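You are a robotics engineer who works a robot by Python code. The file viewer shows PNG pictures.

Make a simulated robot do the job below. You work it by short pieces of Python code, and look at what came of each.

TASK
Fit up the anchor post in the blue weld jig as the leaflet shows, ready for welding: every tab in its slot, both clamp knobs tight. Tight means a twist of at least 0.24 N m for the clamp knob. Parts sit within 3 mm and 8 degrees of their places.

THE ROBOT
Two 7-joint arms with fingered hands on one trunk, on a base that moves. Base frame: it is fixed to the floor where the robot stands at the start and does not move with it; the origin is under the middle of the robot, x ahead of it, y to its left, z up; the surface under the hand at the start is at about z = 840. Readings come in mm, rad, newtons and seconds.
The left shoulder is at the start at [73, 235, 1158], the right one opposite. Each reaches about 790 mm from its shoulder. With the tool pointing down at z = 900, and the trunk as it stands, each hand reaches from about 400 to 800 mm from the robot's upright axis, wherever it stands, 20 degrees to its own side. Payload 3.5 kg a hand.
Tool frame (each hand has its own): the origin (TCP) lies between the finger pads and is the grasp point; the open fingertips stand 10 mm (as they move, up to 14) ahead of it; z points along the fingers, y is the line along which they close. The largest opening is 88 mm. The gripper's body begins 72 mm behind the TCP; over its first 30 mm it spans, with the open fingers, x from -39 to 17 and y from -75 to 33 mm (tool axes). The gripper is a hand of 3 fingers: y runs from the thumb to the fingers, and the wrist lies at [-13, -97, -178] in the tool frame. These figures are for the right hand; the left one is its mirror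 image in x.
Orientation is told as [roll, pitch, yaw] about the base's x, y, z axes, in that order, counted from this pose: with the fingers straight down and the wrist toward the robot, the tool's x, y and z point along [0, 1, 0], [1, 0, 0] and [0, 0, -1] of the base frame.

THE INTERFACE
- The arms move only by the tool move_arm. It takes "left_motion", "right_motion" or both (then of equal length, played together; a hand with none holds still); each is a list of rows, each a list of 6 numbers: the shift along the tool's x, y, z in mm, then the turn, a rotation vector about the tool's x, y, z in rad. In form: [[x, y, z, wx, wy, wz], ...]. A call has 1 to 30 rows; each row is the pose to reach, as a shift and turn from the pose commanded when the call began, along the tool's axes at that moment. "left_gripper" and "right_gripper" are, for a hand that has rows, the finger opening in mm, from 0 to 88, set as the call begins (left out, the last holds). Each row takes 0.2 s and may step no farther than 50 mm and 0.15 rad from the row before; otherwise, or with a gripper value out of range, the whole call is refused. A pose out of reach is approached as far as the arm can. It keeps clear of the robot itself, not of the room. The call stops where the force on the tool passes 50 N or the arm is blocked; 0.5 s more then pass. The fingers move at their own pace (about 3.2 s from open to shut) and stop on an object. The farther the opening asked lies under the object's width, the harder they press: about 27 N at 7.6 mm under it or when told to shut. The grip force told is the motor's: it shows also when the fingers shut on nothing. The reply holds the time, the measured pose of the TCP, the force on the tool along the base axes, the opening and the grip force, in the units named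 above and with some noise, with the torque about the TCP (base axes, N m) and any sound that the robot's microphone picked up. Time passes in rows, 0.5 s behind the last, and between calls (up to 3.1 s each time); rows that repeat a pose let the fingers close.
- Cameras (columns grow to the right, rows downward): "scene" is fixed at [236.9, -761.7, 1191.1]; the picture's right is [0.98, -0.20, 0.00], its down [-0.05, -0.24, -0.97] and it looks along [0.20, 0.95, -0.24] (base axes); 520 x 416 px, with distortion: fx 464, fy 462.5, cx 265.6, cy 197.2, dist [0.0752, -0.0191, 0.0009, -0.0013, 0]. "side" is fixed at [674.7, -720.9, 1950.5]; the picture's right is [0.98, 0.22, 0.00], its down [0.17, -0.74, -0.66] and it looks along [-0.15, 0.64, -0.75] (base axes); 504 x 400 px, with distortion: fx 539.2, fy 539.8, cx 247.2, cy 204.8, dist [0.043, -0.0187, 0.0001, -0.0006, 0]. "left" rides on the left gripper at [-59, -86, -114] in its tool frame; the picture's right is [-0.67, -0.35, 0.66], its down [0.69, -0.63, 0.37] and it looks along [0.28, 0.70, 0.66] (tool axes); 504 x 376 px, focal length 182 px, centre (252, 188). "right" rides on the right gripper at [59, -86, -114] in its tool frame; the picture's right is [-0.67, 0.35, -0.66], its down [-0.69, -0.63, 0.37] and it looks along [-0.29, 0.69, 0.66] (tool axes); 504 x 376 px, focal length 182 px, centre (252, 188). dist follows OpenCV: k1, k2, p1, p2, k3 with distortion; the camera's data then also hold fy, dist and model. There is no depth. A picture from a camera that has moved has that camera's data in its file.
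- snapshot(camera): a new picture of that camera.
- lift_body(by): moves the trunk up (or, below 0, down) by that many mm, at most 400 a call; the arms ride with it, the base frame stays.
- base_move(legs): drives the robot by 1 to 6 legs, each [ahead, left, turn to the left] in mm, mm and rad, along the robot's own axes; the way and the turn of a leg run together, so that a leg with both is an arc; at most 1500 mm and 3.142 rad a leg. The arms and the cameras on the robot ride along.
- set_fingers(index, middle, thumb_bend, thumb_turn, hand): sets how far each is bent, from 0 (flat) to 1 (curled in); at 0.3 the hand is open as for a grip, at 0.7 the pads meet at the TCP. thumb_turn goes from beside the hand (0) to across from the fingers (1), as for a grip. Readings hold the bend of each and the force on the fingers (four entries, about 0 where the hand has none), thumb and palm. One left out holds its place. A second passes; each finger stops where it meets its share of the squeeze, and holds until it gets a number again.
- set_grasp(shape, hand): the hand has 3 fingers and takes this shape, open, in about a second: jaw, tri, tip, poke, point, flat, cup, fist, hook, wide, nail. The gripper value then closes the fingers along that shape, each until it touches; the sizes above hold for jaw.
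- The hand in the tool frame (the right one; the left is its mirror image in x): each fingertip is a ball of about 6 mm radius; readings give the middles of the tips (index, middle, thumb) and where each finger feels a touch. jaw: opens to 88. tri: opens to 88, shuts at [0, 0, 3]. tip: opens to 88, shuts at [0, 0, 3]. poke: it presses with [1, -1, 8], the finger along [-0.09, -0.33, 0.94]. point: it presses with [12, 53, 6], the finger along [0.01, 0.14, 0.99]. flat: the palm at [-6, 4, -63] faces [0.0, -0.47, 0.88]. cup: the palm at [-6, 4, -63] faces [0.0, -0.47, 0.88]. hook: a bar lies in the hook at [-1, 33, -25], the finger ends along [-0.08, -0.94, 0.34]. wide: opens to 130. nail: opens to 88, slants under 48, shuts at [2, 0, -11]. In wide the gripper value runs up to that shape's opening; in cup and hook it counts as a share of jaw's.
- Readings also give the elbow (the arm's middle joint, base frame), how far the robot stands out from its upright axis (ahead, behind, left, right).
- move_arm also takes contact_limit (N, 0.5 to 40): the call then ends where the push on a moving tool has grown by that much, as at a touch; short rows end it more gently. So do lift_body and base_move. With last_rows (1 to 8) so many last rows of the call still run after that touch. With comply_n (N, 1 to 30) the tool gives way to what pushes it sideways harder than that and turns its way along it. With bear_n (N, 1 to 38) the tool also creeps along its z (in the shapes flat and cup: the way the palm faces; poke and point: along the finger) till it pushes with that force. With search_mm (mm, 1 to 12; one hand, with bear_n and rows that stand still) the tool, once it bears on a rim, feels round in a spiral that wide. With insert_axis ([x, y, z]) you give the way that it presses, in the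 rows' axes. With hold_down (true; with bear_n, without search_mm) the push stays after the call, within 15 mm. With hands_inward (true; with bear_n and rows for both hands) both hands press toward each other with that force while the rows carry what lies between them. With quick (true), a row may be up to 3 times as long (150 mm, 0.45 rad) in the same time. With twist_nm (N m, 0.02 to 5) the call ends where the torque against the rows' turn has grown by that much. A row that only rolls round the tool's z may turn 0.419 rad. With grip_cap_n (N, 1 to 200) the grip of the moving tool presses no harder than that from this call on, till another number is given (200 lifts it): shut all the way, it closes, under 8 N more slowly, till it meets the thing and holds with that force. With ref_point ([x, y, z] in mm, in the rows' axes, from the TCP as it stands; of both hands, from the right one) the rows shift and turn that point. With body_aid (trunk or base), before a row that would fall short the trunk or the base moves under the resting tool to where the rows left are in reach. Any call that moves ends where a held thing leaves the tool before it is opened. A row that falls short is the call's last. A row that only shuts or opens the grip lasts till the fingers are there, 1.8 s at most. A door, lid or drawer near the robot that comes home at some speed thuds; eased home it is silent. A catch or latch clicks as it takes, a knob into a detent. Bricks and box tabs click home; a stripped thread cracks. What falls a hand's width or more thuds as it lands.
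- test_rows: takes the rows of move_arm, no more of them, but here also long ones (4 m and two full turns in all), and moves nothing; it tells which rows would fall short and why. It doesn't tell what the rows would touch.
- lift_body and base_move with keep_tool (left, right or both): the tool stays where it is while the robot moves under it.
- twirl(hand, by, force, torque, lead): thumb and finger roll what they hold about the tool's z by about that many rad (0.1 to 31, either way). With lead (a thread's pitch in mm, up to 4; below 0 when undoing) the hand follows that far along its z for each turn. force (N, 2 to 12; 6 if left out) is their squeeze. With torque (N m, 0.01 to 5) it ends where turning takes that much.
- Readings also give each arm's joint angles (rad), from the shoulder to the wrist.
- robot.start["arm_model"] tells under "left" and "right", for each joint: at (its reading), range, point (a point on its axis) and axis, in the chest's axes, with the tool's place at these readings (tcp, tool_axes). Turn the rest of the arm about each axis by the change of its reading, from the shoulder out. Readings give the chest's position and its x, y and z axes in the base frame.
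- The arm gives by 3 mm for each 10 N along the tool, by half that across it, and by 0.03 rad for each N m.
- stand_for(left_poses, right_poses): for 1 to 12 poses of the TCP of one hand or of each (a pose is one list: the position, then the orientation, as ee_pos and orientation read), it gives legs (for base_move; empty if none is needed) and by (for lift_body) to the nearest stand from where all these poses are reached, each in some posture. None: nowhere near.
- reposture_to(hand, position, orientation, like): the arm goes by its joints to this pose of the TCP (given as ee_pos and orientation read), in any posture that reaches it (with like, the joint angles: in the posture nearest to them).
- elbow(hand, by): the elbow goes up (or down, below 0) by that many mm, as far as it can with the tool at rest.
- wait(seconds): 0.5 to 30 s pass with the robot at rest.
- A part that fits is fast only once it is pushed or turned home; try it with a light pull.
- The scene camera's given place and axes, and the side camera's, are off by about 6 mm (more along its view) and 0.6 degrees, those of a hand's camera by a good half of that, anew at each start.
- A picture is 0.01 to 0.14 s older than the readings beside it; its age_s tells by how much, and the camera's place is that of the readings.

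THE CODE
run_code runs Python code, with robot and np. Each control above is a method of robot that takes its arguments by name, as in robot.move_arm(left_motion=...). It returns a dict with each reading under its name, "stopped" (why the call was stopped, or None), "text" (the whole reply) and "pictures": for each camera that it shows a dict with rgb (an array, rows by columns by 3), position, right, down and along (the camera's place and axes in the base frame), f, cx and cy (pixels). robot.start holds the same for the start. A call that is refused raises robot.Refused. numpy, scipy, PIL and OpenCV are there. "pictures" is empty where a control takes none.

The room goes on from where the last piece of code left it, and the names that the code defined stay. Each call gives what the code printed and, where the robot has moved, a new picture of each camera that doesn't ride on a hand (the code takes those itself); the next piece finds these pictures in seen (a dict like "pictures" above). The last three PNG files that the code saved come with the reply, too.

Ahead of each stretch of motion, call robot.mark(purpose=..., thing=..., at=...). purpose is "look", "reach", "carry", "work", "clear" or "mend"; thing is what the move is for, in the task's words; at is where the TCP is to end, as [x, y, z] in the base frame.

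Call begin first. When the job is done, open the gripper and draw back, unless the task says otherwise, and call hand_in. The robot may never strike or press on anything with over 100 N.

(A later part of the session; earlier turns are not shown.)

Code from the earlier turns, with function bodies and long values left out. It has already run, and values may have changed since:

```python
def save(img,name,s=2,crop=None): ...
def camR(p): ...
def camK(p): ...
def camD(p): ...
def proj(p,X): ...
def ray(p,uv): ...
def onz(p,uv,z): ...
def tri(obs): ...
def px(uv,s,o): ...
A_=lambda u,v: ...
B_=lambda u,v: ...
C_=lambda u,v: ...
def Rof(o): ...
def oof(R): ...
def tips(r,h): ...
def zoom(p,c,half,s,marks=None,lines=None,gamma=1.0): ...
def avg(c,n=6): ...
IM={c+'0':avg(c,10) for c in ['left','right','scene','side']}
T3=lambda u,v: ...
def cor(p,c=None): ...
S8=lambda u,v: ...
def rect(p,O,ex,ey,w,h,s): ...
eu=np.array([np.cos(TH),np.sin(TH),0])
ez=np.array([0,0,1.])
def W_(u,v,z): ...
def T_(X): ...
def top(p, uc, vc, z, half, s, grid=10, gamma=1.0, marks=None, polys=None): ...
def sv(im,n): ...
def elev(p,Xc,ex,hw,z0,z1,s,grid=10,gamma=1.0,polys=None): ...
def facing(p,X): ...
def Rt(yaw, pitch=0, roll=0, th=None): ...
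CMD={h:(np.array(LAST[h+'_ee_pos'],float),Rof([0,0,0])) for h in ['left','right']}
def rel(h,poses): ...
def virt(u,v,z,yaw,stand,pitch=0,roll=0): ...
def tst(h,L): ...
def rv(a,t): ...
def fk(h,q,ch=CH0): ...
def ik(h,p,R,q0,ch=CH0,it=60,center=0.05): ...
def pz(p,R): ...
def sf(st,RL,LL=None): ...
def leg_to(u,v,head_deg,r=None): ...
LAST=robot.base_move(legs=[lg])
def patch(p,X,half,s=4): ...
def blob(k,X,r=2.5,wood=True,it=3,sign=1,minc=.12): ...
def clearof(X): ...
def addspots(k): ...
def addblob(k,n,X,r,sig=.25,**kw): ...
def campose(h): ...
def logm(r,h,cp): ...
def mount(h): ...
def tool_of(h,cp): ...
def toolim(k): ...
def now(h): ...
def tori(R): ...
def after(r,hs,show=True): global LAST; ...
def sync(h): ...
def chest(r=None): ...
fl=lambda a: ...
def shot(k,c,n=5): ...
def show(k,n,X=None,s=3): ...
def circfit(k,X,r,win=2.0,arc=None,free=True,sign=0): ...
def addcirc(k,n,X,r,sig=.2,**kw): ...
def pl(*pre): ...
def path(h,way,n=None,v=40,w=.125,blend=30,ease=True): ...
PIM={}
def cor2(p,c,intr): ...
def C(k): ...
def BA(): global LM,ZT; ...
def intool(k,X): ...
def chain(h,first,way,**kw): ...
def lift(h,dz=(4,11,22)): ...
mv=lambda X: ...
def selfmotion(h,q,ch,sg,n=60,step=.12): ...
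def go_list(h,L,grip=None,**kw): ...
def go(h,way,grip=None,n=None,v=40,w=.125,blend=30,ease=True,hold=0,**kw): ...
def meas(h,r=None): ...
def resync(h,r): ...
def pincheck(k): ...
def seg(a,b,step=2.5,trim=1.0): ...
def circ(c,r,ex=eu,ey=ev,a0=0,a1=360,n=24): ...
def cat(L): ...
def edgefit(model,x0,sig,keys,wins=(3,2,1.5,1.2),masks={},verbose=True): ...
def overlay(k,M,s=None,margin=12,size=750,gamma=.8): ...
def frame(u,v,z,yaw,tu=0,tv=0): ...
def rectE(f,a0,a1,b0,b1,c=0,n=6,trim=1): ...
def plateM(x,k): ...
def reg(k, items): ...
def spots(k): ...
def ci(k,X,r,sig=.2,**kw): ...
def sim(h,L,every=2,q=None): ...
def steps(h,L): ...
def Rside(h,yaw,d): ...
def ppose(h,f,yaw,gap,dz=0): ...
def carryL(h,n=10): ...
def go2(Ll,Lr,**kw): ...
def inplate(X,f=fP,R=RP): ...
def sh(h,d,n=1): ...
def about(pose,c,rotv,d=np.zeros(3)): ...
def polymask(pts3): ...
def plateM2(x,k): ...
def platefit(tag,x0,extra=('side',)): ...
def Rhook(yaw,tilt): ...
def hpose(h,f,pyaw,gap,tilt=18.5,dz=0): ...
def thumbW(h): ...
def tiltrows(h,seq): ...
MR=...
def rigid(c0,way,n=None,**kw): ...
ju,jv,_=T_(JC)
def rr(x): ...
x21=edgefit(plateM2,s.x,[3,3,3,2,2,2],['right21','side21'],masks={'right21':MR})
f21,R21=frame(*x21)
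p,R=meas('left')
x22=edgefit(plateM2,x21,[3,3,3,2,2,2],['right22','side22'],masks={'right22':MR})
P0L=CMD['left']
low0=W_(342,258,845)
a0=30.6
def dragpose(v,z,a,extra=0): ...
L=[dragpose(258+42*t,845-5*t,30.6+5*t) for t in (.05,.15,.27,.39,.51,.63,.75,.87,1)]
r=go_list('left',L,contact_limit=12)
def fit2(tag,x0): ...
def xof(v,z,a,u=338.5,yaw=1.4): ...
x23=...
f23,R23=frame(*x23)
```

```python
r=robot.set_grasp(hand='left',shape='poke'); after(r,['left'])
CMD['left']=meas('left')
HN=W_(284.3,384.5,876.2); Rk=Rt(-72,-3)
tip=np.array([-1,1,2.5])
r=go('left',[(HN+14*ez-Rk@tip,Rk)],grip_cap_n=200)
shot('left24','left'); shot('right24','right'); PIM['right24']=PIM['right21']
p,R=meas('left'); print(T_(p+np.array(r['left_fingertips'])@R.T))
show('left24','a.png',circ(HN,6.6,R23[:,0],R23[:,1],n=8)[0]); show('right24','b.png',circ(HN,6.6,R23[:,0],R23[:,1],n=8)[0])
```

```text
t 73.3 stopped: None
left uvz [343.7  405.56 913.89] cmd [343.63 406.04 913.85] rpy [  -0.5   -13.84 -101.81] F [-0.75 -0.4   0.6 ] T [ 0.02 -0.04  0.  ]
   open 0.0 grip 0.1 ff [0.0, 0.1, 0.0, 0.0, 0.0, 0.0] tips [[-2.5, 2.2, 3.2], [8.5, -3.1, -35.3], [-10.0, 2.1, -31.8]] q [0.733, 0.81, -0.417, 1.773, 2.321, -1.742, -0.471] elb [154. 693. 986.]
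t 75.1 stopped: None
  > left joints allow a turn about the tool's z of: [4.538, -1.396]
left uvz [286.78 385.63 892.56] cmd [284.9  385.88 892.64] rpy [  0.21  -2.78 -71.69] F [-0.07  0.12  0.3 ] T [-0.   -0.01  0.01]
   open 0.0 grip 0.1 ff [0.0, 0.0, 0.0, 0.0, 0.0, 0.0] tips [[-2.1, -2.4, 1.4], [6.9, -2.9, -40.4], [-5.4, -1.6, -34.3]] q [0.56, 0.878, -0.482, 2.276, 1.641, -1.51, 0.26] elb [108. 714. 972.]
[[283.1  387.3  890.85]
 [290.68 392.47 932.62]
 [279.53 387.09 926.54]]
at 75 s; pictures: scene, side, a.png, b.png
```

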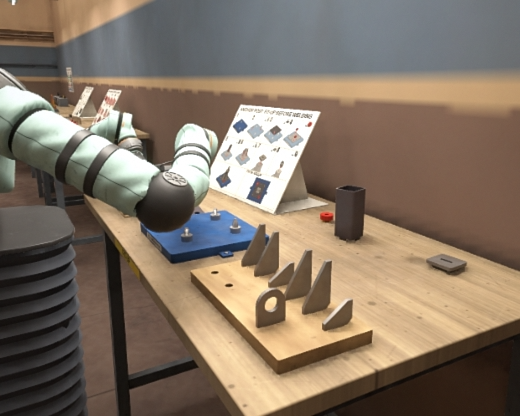

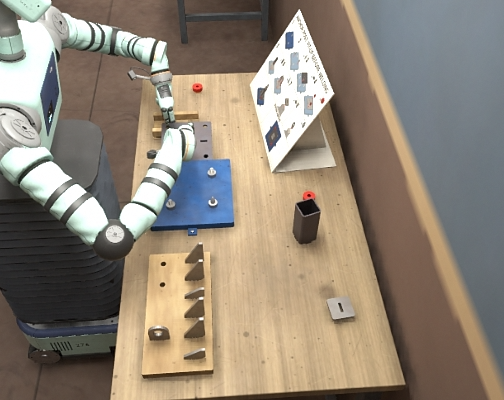

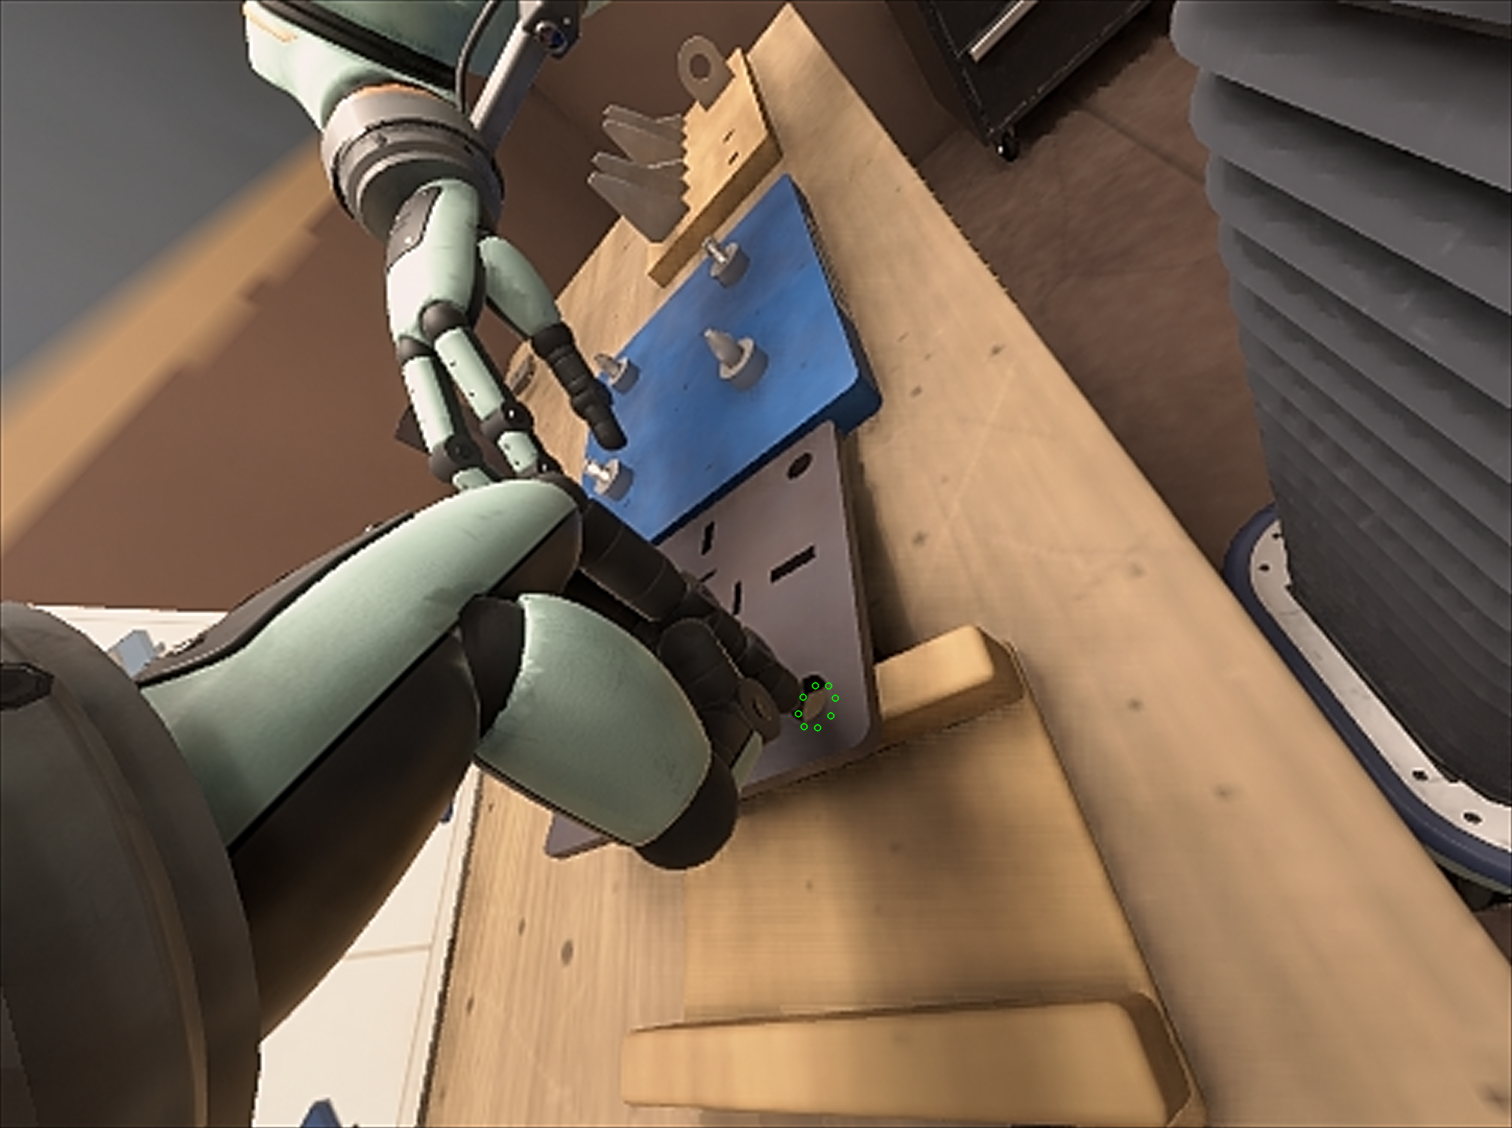

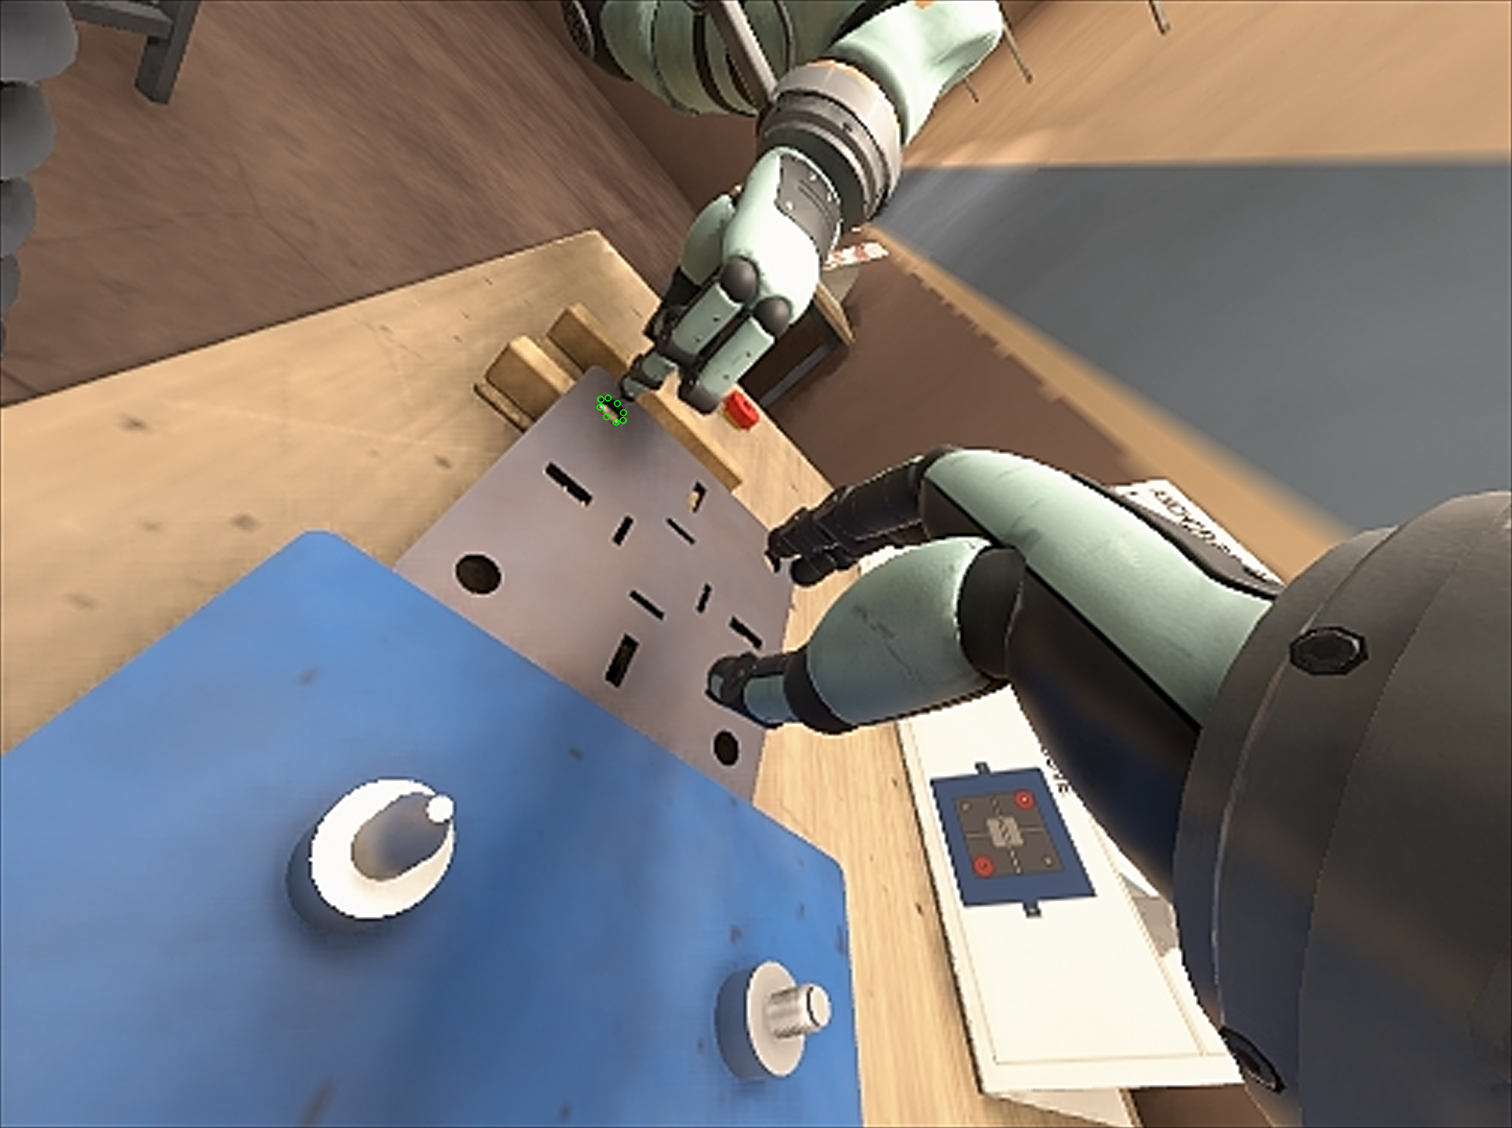

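```python
p0,R=CMD['left']; d=W_(1,-3.6,0)
r=go_list('left',[(p0+d-z*ez,R) for z in (4,9,13,17)],contact_limit=3)
p,R_=meas('left'); t=T_(p+np.array(r['left_fingertips'])@R_.T)[0]; print('tip',t)
assert t[2]<879
p0,R=CMD['left']
r=go_list('left',[(p0+W_(-17*s,42*s,0),R) for s in (.02,.08,.18,.3,.42,.54,.66,.78,.9,1)],bear_n=2.5)
p,R_=meas('left'); print('tip',T_(p+np.array(r['left_fingertips'])@R_.T)[0])
shot('right25','right'); PIM['right25']=PIM['right21']; show('right25','b.png',[W_(u,v,870) for u in (236,374) for v in (378,392,453,467)])
```

```text
t 76.6 stopped: stopped in row 4 (left hand): the force on the tool changed by as much as was asked; the commanded pose now lies on the row's line, as far along as the tool got
  > left_touch: [[-4.9, 2.3, 5.0], -, -]
  > left joints allow a turn about the tool's z of: [4.538, -1.745]
  > stopped in row 4 (left hand): the force on the tool changed by as much as was asked; the commanded pose now lies on the row's line, as far along as the tool got
left uvz [288.04 383.94 878.33] cmd [288.09 383.26 878.16] rpy [  0.18  -2.84 -71.86] F [0.3 2.  1.6] T [0.   0.01 0.01]
   open 0.0 grip 0.1 ff [2.6, 0.0, 0.0, 0.1, 0.1, 0.1] tips [[-2.1, -2.4, 1.4], [6.9, -2.9, -40.4], [-5.4, -1.6, -34.3]] q [0.541, 0.853, -0.501, 2.25, 1.6, -1.491, 0.223] elb [102. 709. 964.]
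tip [285.41 385.11 877.14]
t 79.1 stopped: None
  > left_touch: [[-2.1, 7.1, -2.5], -, -]
  > left joints allow a turn about the tool's z of: [4.538, -0.698]
left uvz [270.96 419.27 883.36] cmd [270.09 420.96 883.12] rpy [  0.06  -2.93 -71.97] F [  4.93 -13.64   0.9 ] T [0.05 0.   0.02]
   open 0.0 grip 0.1 ff [15.6, 0.0, 0.0, 0.0, 0.1, 0.0] tips [[-1.1, 7.8, 4.8], [6.9, -2.9, -40.4], [-5.7, -2.8, -33.6]] q [0.426, 0.977, -0.398, 2.309, 1.682, -1.433, 0.133] elb [ 71. 742. 981.]
tip [272.29 410.93 878.88]
at 79 s; pictures: scene, side, b.png
```

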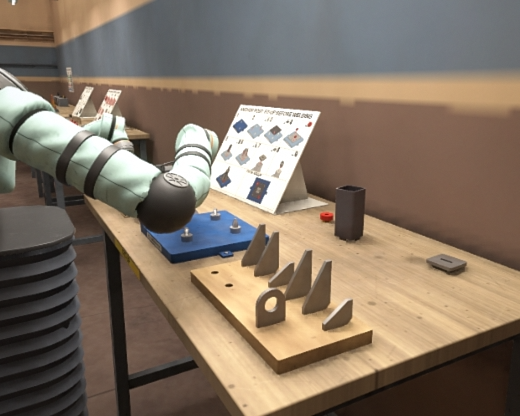

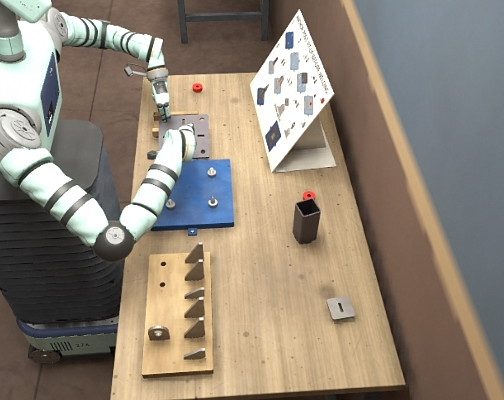

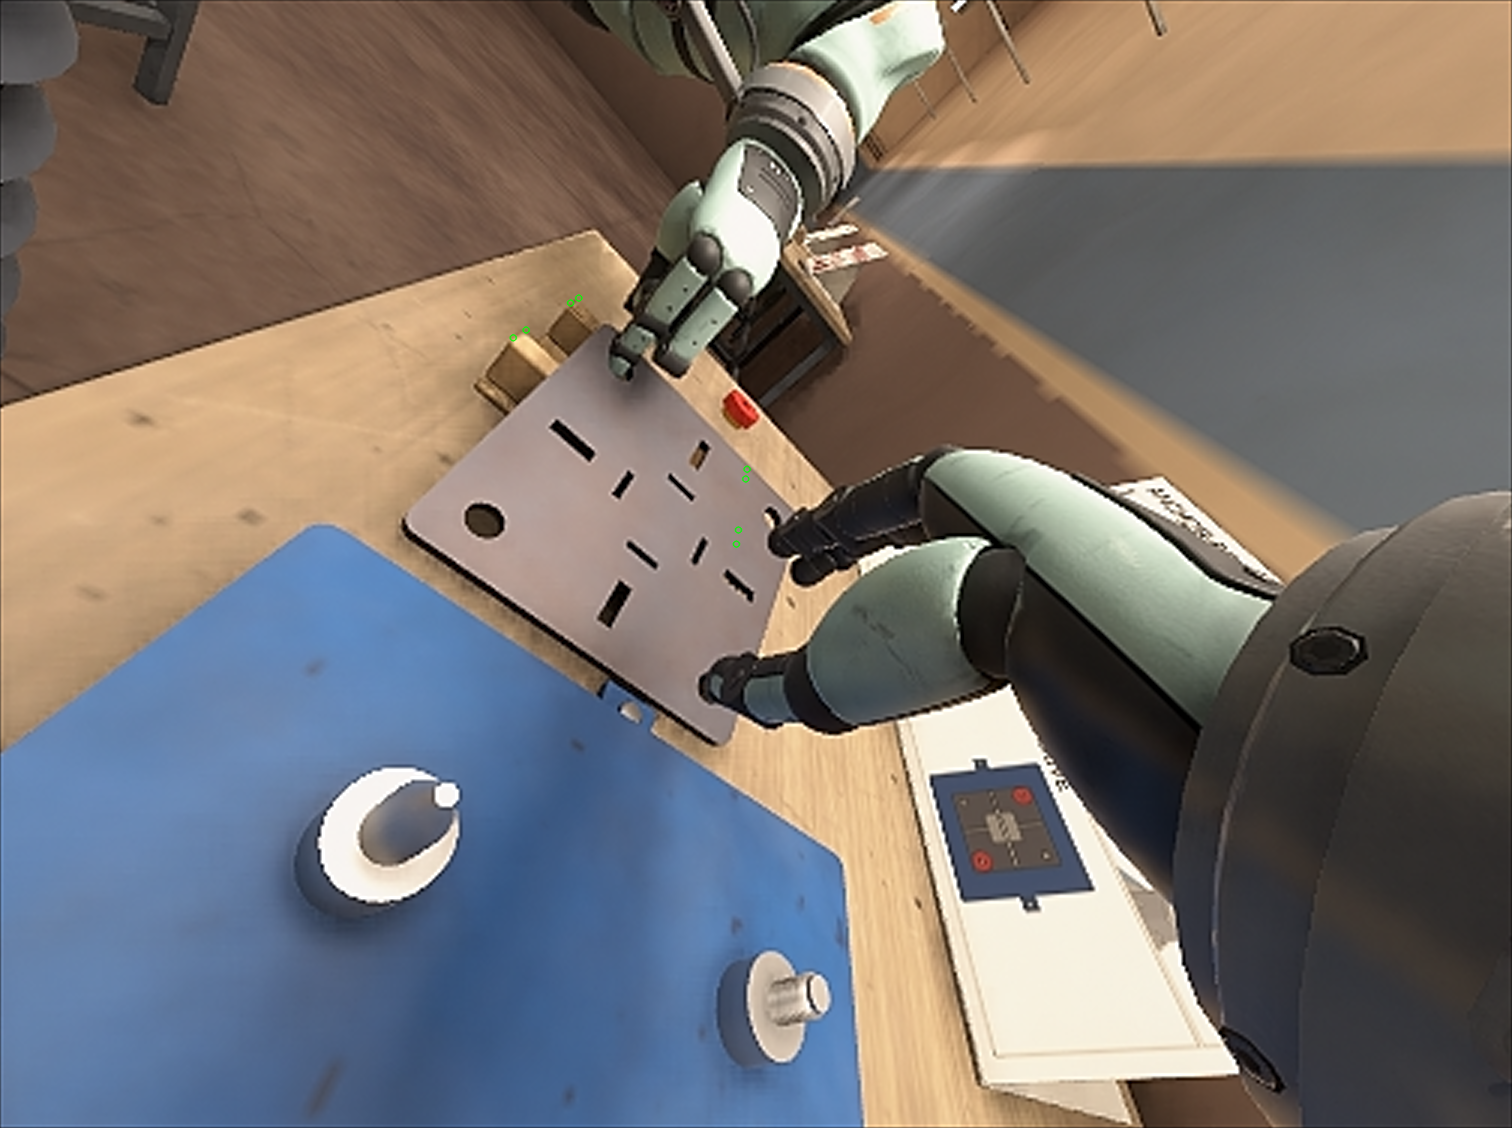

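```python
p0,R=CMD['left']
way=[(4,2),(8,4),(12,5.5),(16,5.5),(20,2),(24,-3),(28,-7),(33,-9),(38,-9),(43,-9),(48,-9),(53,-9),(58,-9),(62,-9)]
r=go_list('left',[(p0+W_(-.15*a,a,z),R) for a,z in way],contact_limit=12)
p,R_=meas('left'); t=T_(p+np.array(r['left_fingertips'])@R_.T)[0]; print('tip',t)
shot('right26','right'); shot('side26','side'); k='right26'
reg(k,spots(k)+[ci(k,LM['holeNL']+12.3*ez,12,arc=(60,330),win=4),ci(k,LM['sFL'],12,arc=(40,320),win=4)])
show(k,'b.png',[W_(u,v,870) for u in (236,374) for v in (378,392,453,467)])
sv(top(C('side26'),320,420,876,110,5),'a.png')
```

```text
t 81.1 stopped: stopped in row 7 (left hand): the force on the tool changed by as much as was asked; the commanded pose now lies on the row's line, as far along as the tool got
  > left joints allow a turn about the tool's z of: [4.363, -0.698]
  > stopped in row 7 (left hand): the force on the tool changed by as much as was asked; the commanded pose now lies on the row's line, as far along as the tool got
left uvz [265.24 444.78 881.5 ] cmd [265.16 444.66 881.36] rpy [ -0.07  -2.86 -71.87] F [-0.29  0.4   0.3 ] T [-0.01 -0.01 -0.02]
   open 0.0 grip 0.0 ff [0.1, 0.1, 0.1, 0.0, 0.0, 0.0] tips [[-3.4, -7.1, -1.8], [6.9, -2.9, -40.4], [-5.7, -2.8, -33.6]] q [0.356, 1.035, -0.333, 2.309, 1.737, -1.4, 0.051] elb [ 55. 754. 991.]
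tip [259.65 450.48 882.9 ]
reg right26 3 [ 1.88 -2.31 -1.34] [ 0.04 -0.01 -0.12] rms 0.77
at 81 s; pictures: scene, side, b.png, a.png
```

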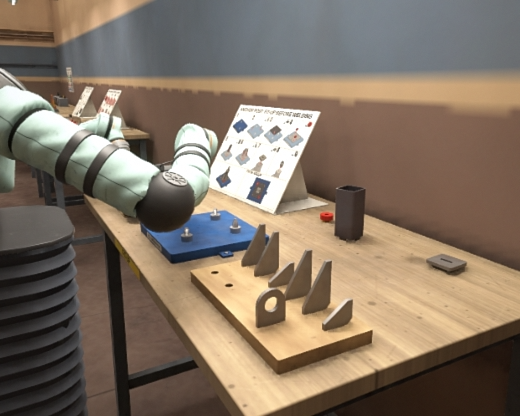

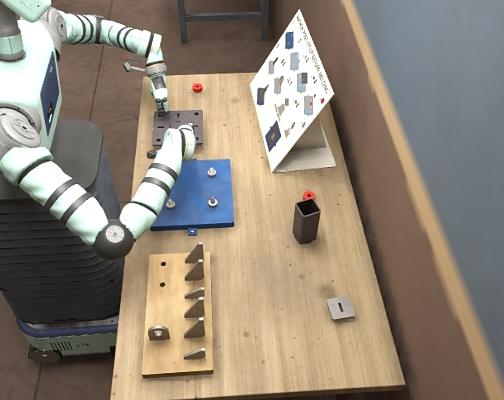

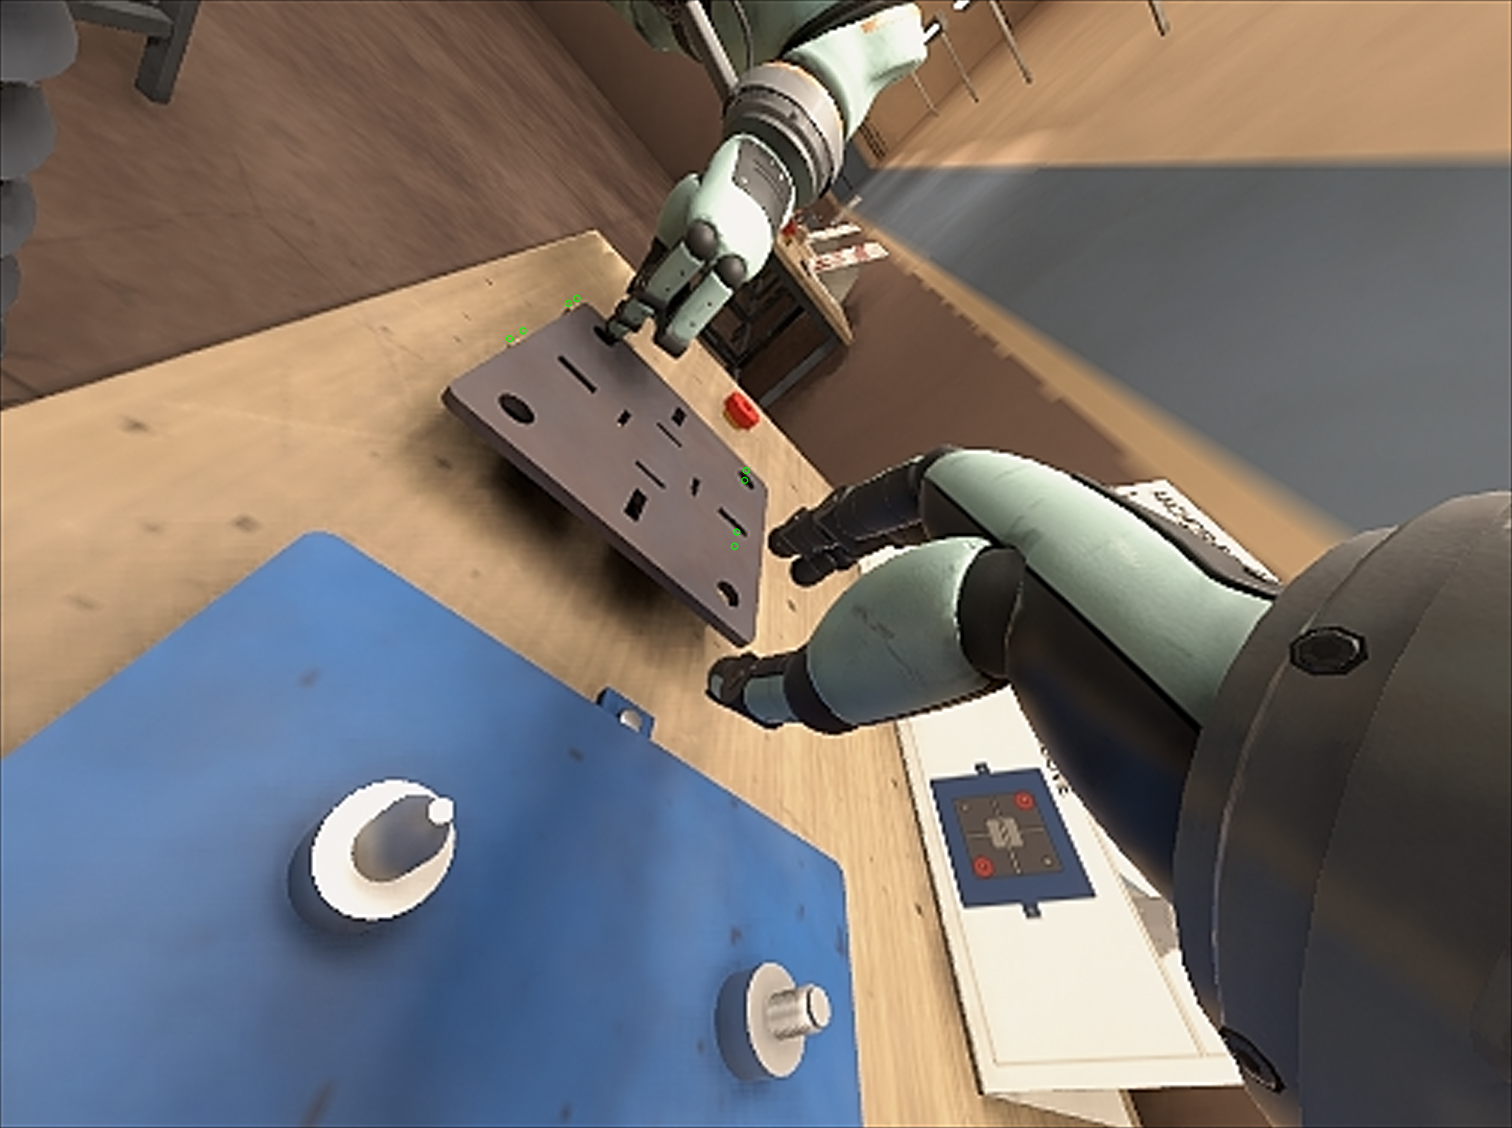

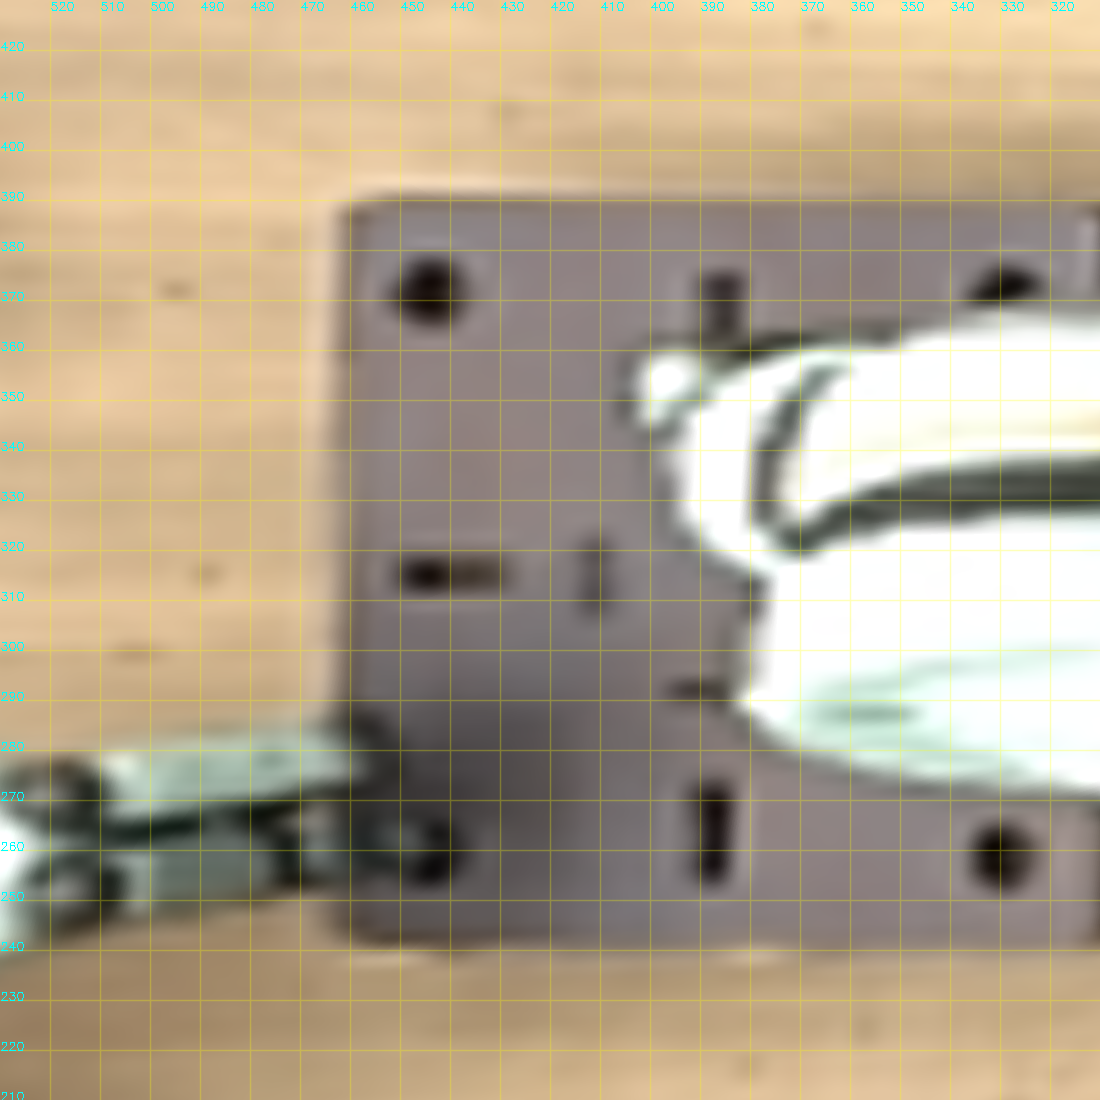

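```python
x26=edgefit(plateM2,[315.5,386,876,0,0,0],[3,3,.5,2,.3,.3],['right26','side26'],masks={'right26':MR})
f26,R26=frame(*x26[:4])
TTs={'right':np.array([1.5,-6,2.3]),'left':np.array([-3,-7.5,2.3])}
def hpose(h,f,pyaw,gap,tilt=27,dz=0):
    s=1 if h=='right' else -1; R=Rhook(pyaw+(74 if s>0 else -104),tilt)
    return f(0,-s*(65.6+gap),-18.9+dz)-R@TTs[h],R
fE,_=frame(x26[0],417,876,0)
r=go_list('left',chain('left',lift('left',(6,16)),[(CMD['left'][0]+W_(8,15,32),CMD['left'][1]),hpose('left',fE,0,26,27,42)]),grip_cap_n=200)
r=robot.set_grasp(hand='left',shape='jaw'); after(r,['left'])
CMD['right']=meas('right')
r=go('right',[hpose('right',f26,0,24,28,8),hpose('right',f26,0,4,28,1)],v=25,blend=10)
r=go_list('right',[hpose('right',f26,0,g,28,.5) for g in (1,-3,-8,-13,-18,-23,-28,-33,-37)],contact_limit=16)
print(r['left_bend'],r['left_fingertips'])
x27=platefit('27',[x26[0],415,876,0,0,0])
```

```text
fit [315.07 387.86 874.84  -0.55   0.04  -0.09] sd [0.06 0.26 0.13 0.07 0.06 0.08] n [187, 164] med px 0.19
t 83.7 stopped: None
  > left joints allow a turn about the tool's z of: [0.175, -2.967]
left uvz [319.27 504.05 904.01] cmd [316.61 502.4  904.55] rpy [   0.26  -27.09 -104.06] F [ 1.24 -0.38 -0.1 ] T [0.01 0.02 0.  ]
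   open 0.0 grip 0.1 ff [0.1, 0.1, 0.0, 0.0, 0.1, 0.0] tips [[-1.6, -0.9, 2.9], [6.9, -2.9, -40.4], [-5.7, -2.8, -33.6]] q [0.513, 0.974, -0.276, 1.635, 2.728, -1.855, -0.803] elb [ 92. 740. 991.]
t 84.6 stopped: None
left uvz [319.19 503.33 904.79] cmd [316.61 502.4  904.55] rpy [   0.21  -27.06 -104.  ] F [-0.07  0.12 -0.1 ] T [-0.04  0.02 -0.03]
   open 80.6 grip 0.0 ff [0.0, 0.1, 0.0, 0.0, 0.0, 0.0] tips [[-4.2, 45.9, 3.2], [8.6, 45.3, 3.9], [-0.3, -45.2, 2.0]] q [0.513, 0.974, -0.276, 1.637, 2.724, -1.854, -0.801] elb [ 90. 741. 993.]
t 86.9 stopped: None
  > right_touch: [-, [-9.4, 47.3, 8.7], -]
  > right joints allow a turn about the tool's z of: [1.222, -6.283]
right uvz [318.56 322.06 861.24] cmd [317.01 321.91 861.78] rpy [ -0.39 -28.04  74.37] F [-0.28 -0.23  0.5 ] T [-0.01 -0.04 -0.01]
   open 41.2 grip 0.1 ff [0.0, 0.4, 0.0, 0.1, 0.0, 0.1] tips [[4.7, 50.3, 2.0], [-8.9, 48.6, 3.8], [-1.1, -6.4, 2.1]] q [0.661, 0.567, -0.826, 1.97, 1.211, -0.801, -0.031] elb [144. -90. 927.]
t 89.8 stopped: None
  > right_touch: [[4.9, 48.4, 6.1], [-9.5, 51.3, 5.7], [4.1, -1.0, -18.9]]
  > right joints allow a turn about the tool's z of: [0.873, -6.283]
right uvz [316.89 363.49 862.11] cmd [317.4  362.91 861.28] rpy [ -0.38 -28.45  74.38] F [ 0.05 -1.9   0.1 ] T [ 0.2  -0.07  0.02]
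   open 29.1 grip 4.2 ff [1.1, 2.2, 0.0, 0.0, 6.5, 0.0] tips [[4.5, 50.8, 1.5], [-8.9, 52.1, 2.7], [4.7, 6.8, -4.0]] q [0.696, 0.445, -0.853, 1.906, 1.114, -0.829, 0.037] elb [153. -55. 917.]
[0.32, 0.3, 0.34, 0.97] [[-5.7, 46.1, 2.4], [9.5, 49.5, 3.5], [-1.3, -50.0, 1.2]]
fit [315.27 427.62 879.15  -4.37  -2.92   0.56] sd [0.05 0.14 0.11 0.06 0.08 0.11] n [96, 104, 177] med px 0.44
left [[-14.49  33.32  46.42]
 [ -0.1   27.28  46.8 ]]
right [[ 11.38 -19.44   5.2 ]
 [ 24.86 -20.41   4.86]]
at 95 s; pictures: scene, side, b.png
```

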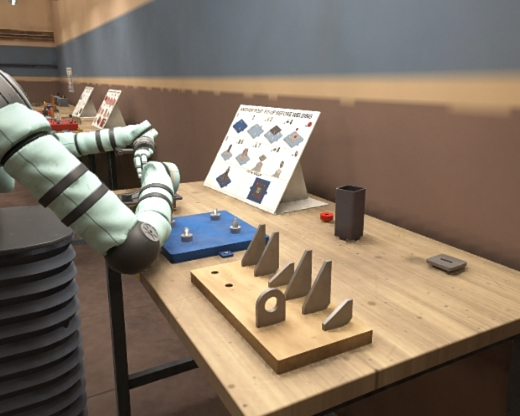

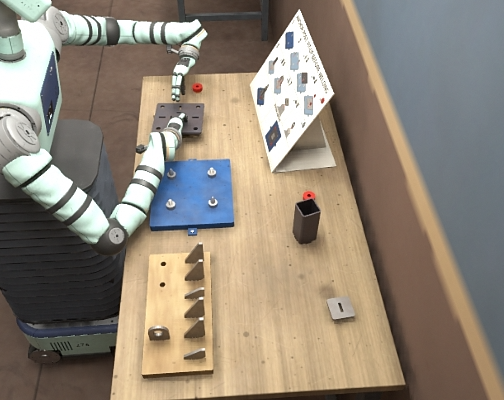

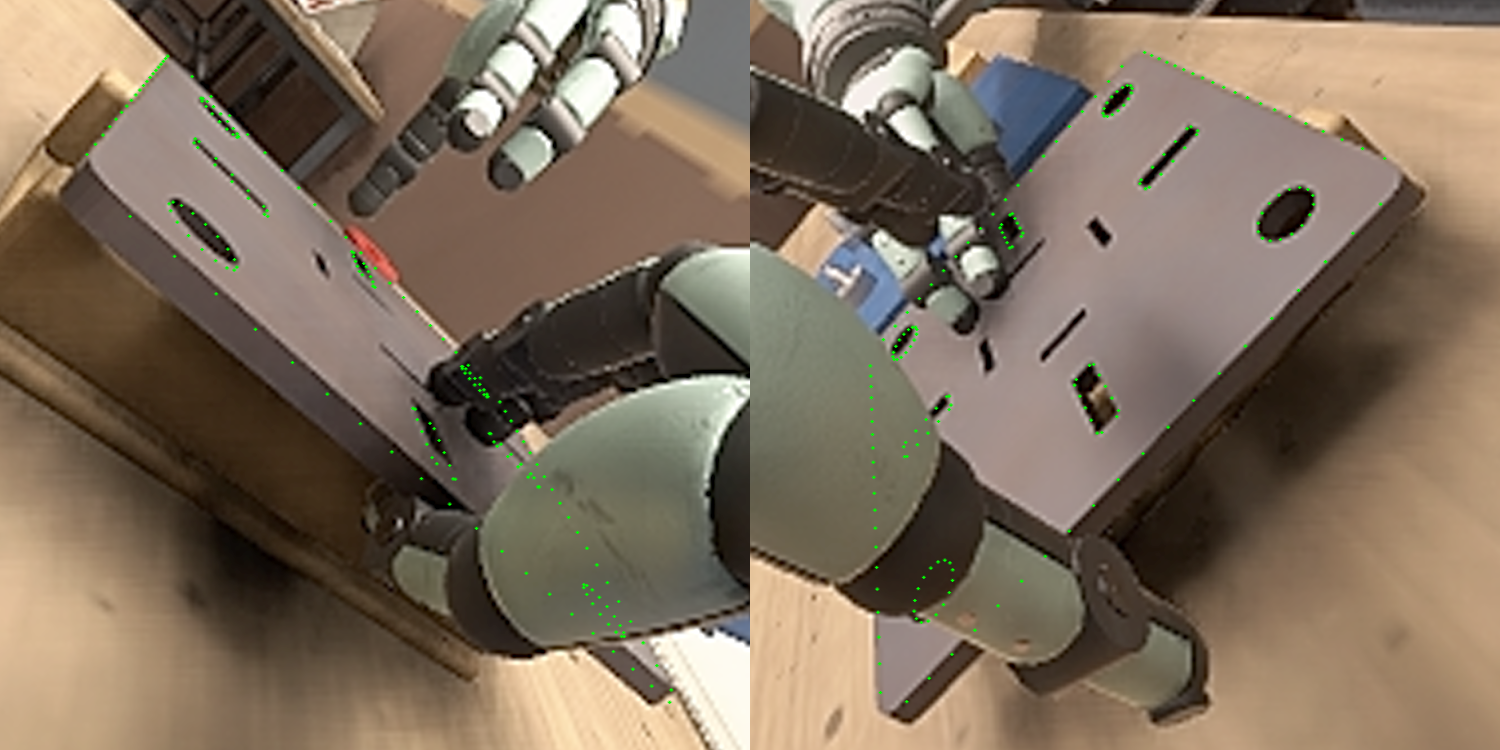

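```python
r=robot.set_fingers(hand='left',thumb_bend=.78); after(r,['left','right']); print(r['left_bend'],r['right_bend'])
x28=platefit('28',x27)
f28,R28=frame(*x28)
p,R=meas('right'); print('right thumb',inplate(p+np.array([r['right_fingertips'][2],r['right_touch'][2]])@R.T,f28,R28),T_(p+R@r['right_fingertips'][2]))
```

```text
t 97.4 stopped: None
  > left_mean force: [0.09, 0.05, -0.14]
  > right_mean force: [0.23, -1.61, -0.06]
  > right_touch: [[5.2, 47.0, 6.5], [-8.9, 50.2, 6.6], [4.1, -0.7, -18.1]]
left uvz [319.62 503.42 905.04] cmd [316.61 502.4  904.55] rpy [   0.14  -27.12 -104.02] F [ 0.66  0.11 -0.6 ] T [-0.01  0.    0.  ]
   open 29.0 grip 0.1 ff [0.0, 0.0, 0.1, 0.0, 0.0, 0.0] tips [[-5.3, 46.9, 2.7], [9.5, 49.5, 3.5], [-6.5, 2.9, -2.3]] q [0.515, 0.974, -0.276, 1.635, 2.726, -1.855, -0.801] elb [ 92. 737. 996.]
right uvz [316.88 363.36 862.03] cmd [317.4  362.91 861.28] rpy [ -0.38 -28.45  74.38] F [ 0.41 -2.43  0.3 ] T [ 0.23 -0.08  0.  ]
   open 29.0 grip 4.5 ff [1.1, 2.2, 0.0, 0.0, 6.1, 0.0] tips [[4.5, 50.8, 1.5], [-8.9, 52.1, 2.7], [4.7, 6.8, -4.0]] q [0.696, 0.445, -0.853, 1.906, 1.114, -0.829, 0.035] elb [153. -55. 917.]
[0.32, 0.3, 0.76, 0.98] [0.29, 0.29, 0.79, 1.0]
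fit [315.29 427.73 879.8   -4.4   -3.3    0.19] sd [0.05 0.13 0.06 0.06 0.06 0.07] n [101, 132, 184] med px 0.29
left [[-13.96  32.    46.11]
 [  0.19  26.88  46.31]]
right [[ 11.42 -19.6    4.3 ]
 [ 24.9  -20.55   3.86]]
right thumb [[  3.1  -59.08 -14.09]
 [  1.02 -72.72  -6.03]] [313.8  367.87 869.14]
at 97 s; pictures: scene, side, b.png
```

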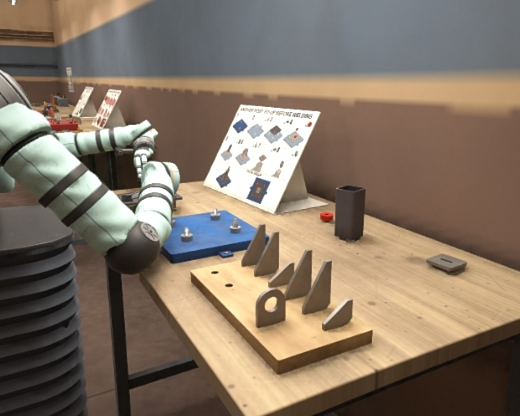

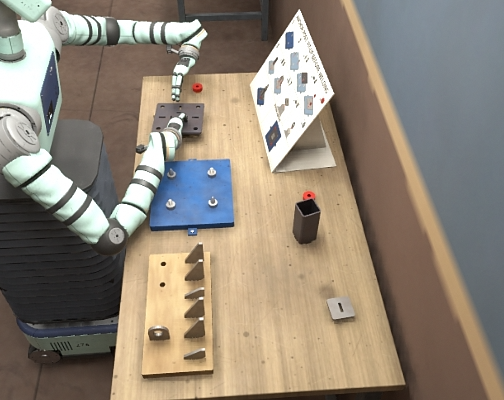

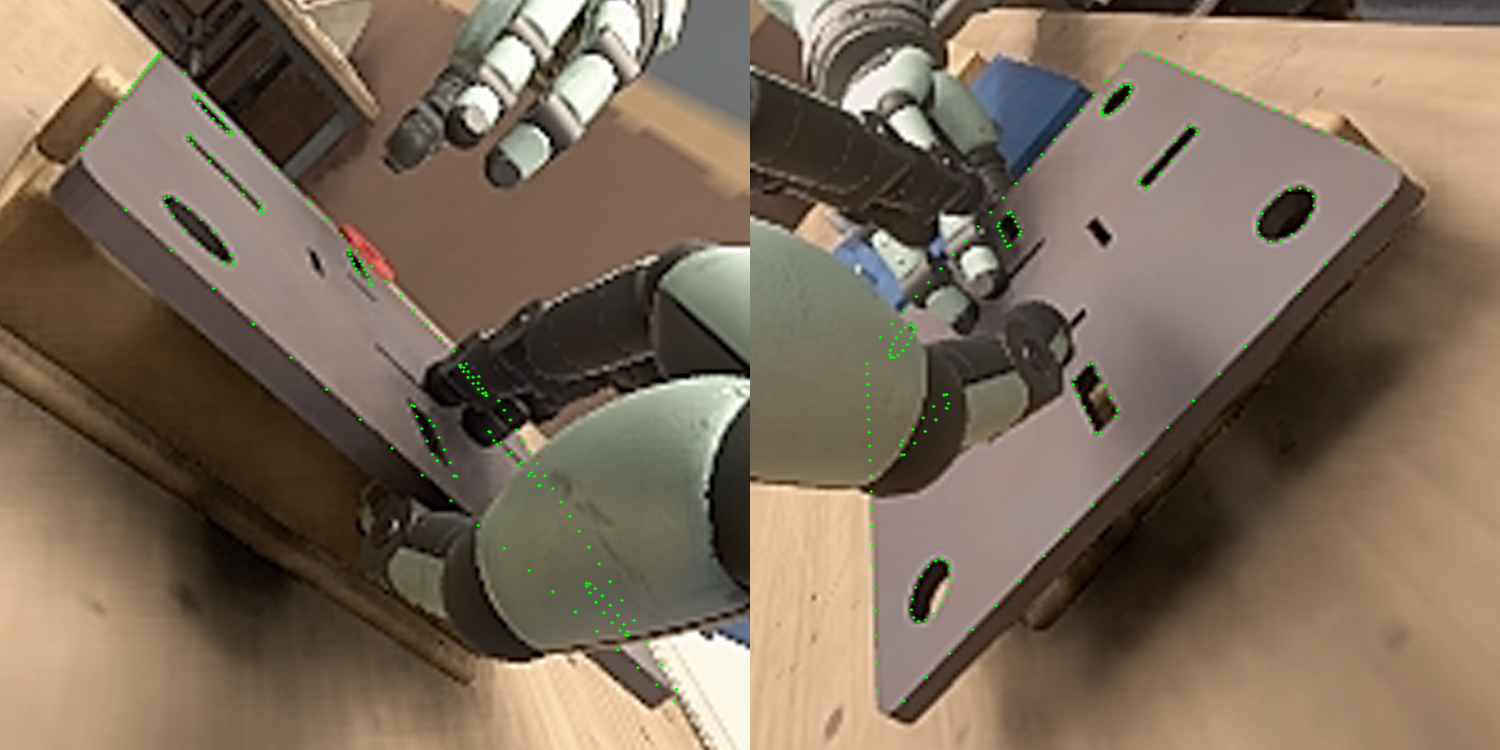

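```python
CMD['right']=meas('right'); CMD['left']=meas('left')
TTs={'right':np.array([4.7,6.8,-4.]),'left':np.array([-6.5,2.9,-2.3])}
def hp(h,x,relyaw,tilt,tip):
    f,Rp=frame(*x); R=Rp@Rt(relyaw,-tilt,th=0); return f(*tip)-R@TTs[h],R
def xs(t): return [315.3+(ju-315.3)*min(1,2*t),427.7+(jv-427.7)*t,918,-4.4*(1-t),0,0]
for h,ry,tl_,tip_ in (('right',58,31.75,(3,-59,-14.1)),('left',-90,32,(3,61,-14.6))):
    L=path(h,[hp(h,x28,ry,tl_,tip_)],n=3)+[hp(h,xs(t),ry,tl_,tip_) for t in np.linspace(0,1,12)]+[hp(h,[ju,jv,880,0,0,0],ry,tl_,tip_)]
    print(h); sim(h,L,2); print(robot.test_rows(**{h+'_motion':rel(h,L)})['text'].split('\n')[0])
    s=1 if h=='right' else -1
    print('wrist',T_(L[-1][0]+L[-1][1]@[-13*s,-97,-178]),'cam',T_(L[-1][0]+L[-1][1]@[59*s,-86,-114]),'low',T_(L[-1][0]+L[-1][1]@[-13*s,-80,-110]),'low at pick',T_(L[2][0]+L[2][1]@[-13*s,-80,-110]))
p=np.array(robot.start['left_ee_pos'])
sv(elev(C('scene0'),p-[60,0,0],[1,0,0],170,p[2]-20,p[2]+260,4,grid=20),'a.png')
p=W_(296,-105.6,1008.5)
sv(zoom(IM['side28'],(165,170),(60,90),6)[0],'b.png')
shot('sc','scene');sv(zoom(IM['sc'],(150,210),(110,90),6)[0],'c.png')
```

```text
right
0 [ 0.63  0.39 -0.82  1.94  0.93 -0.88  0.17] 0.000 [135. -46. 902.]
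2 [ 0.44  0.23 -0.77  2.03  0.53 -1.05  0.4 ] 0.000 [ 81.  -8. 866.]
4 [ 0.47  0.31 -0.7   2.12  0.66 -1.06  0.41] 0.000 [ 90. -32. 874.]
6 [ 0.47  0.49 -0.62  2.15  0.83 -0.96  0.33] 0.000 [ 93. -87. 893.]
8 [ 0.46  0.69 -0.57  2.14  1.02 -0.82  0.21] 0.000 [  91. -139.  923.]
10 [ 0.44  0.89 -0.54  2.13  1.24 -0.65  0.02] 0.000 [  78. -186.  961.]
12 [ 0.4   1.09 -0.53  2.09  1.58 -0.49 -0.31] 0.000 [  62. -224. 1006.]
14 [ 0.3   1.17 -0.41  2.02  2.03 -0.55 -0.72] 0.000 [  37. -240. 1023.]
15 [ 0.26  1.08 -0.42  1.94  2.04 -0.57 -0.83] 0.000 [  31. -227.  995.]
every row is in reach
wrist [278.5  -86.51 959.24] cam [240.25 -11.86 910.61] low [305.13 -43.9  910.36] low at pick [251.2  255.91 920.34]
left
0 [ 0.49  0.93 -0.26  1.6   2.7  -1.83 -0.84] 0.000 [ 90. 732. 982.]
2 [ 0.4   0.82 -0.21  1.53  2.63 -1.73 -0.93] 0.000 [ 72. 714. 949.]
4 [ 0.47  0.85 -0.23  1.67  2.55 -1.63 -0.79] 0.000 [ 88. 719. 963.]
6 [ 0.54  0.76 -0.3   1.68  2.4  -1.53 -0.74] 0.000 [111. 692. 951.]
8 [ 0.62  0.65 -0.37  1.67  2.26 -1.45 -0.69] 0.000 [134. 662. 942.]
10 [ 0.67  0.55 -0.44  1.67  2.12 -1.35 -0.64] 0.000 [150. 632. 935.]
12 [ 0.72  0.45 -0.51  1.65  1.97 -1.27 -0.58] 0.000 [163. 599. 929.]
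14 [ 0.77  0.34 -0.57  1.61  1.83 -1.19 -0.54] 0.000 [175. 563. 928.]
15 [ 0.72  0.31 -0.57  1.53  1.83 -1.18 -0.66] 0.000 [162. 556. 915.]
every row is in reach
wrist [378.29 373.2  961.46] cam [306.29 329.96 913.02] low [378.29 322.75 912.8 ] low at pick [352.28 615.4  901.7 ]
at 97 s; pictures: scene, side, a.png, b.png, c.png
```

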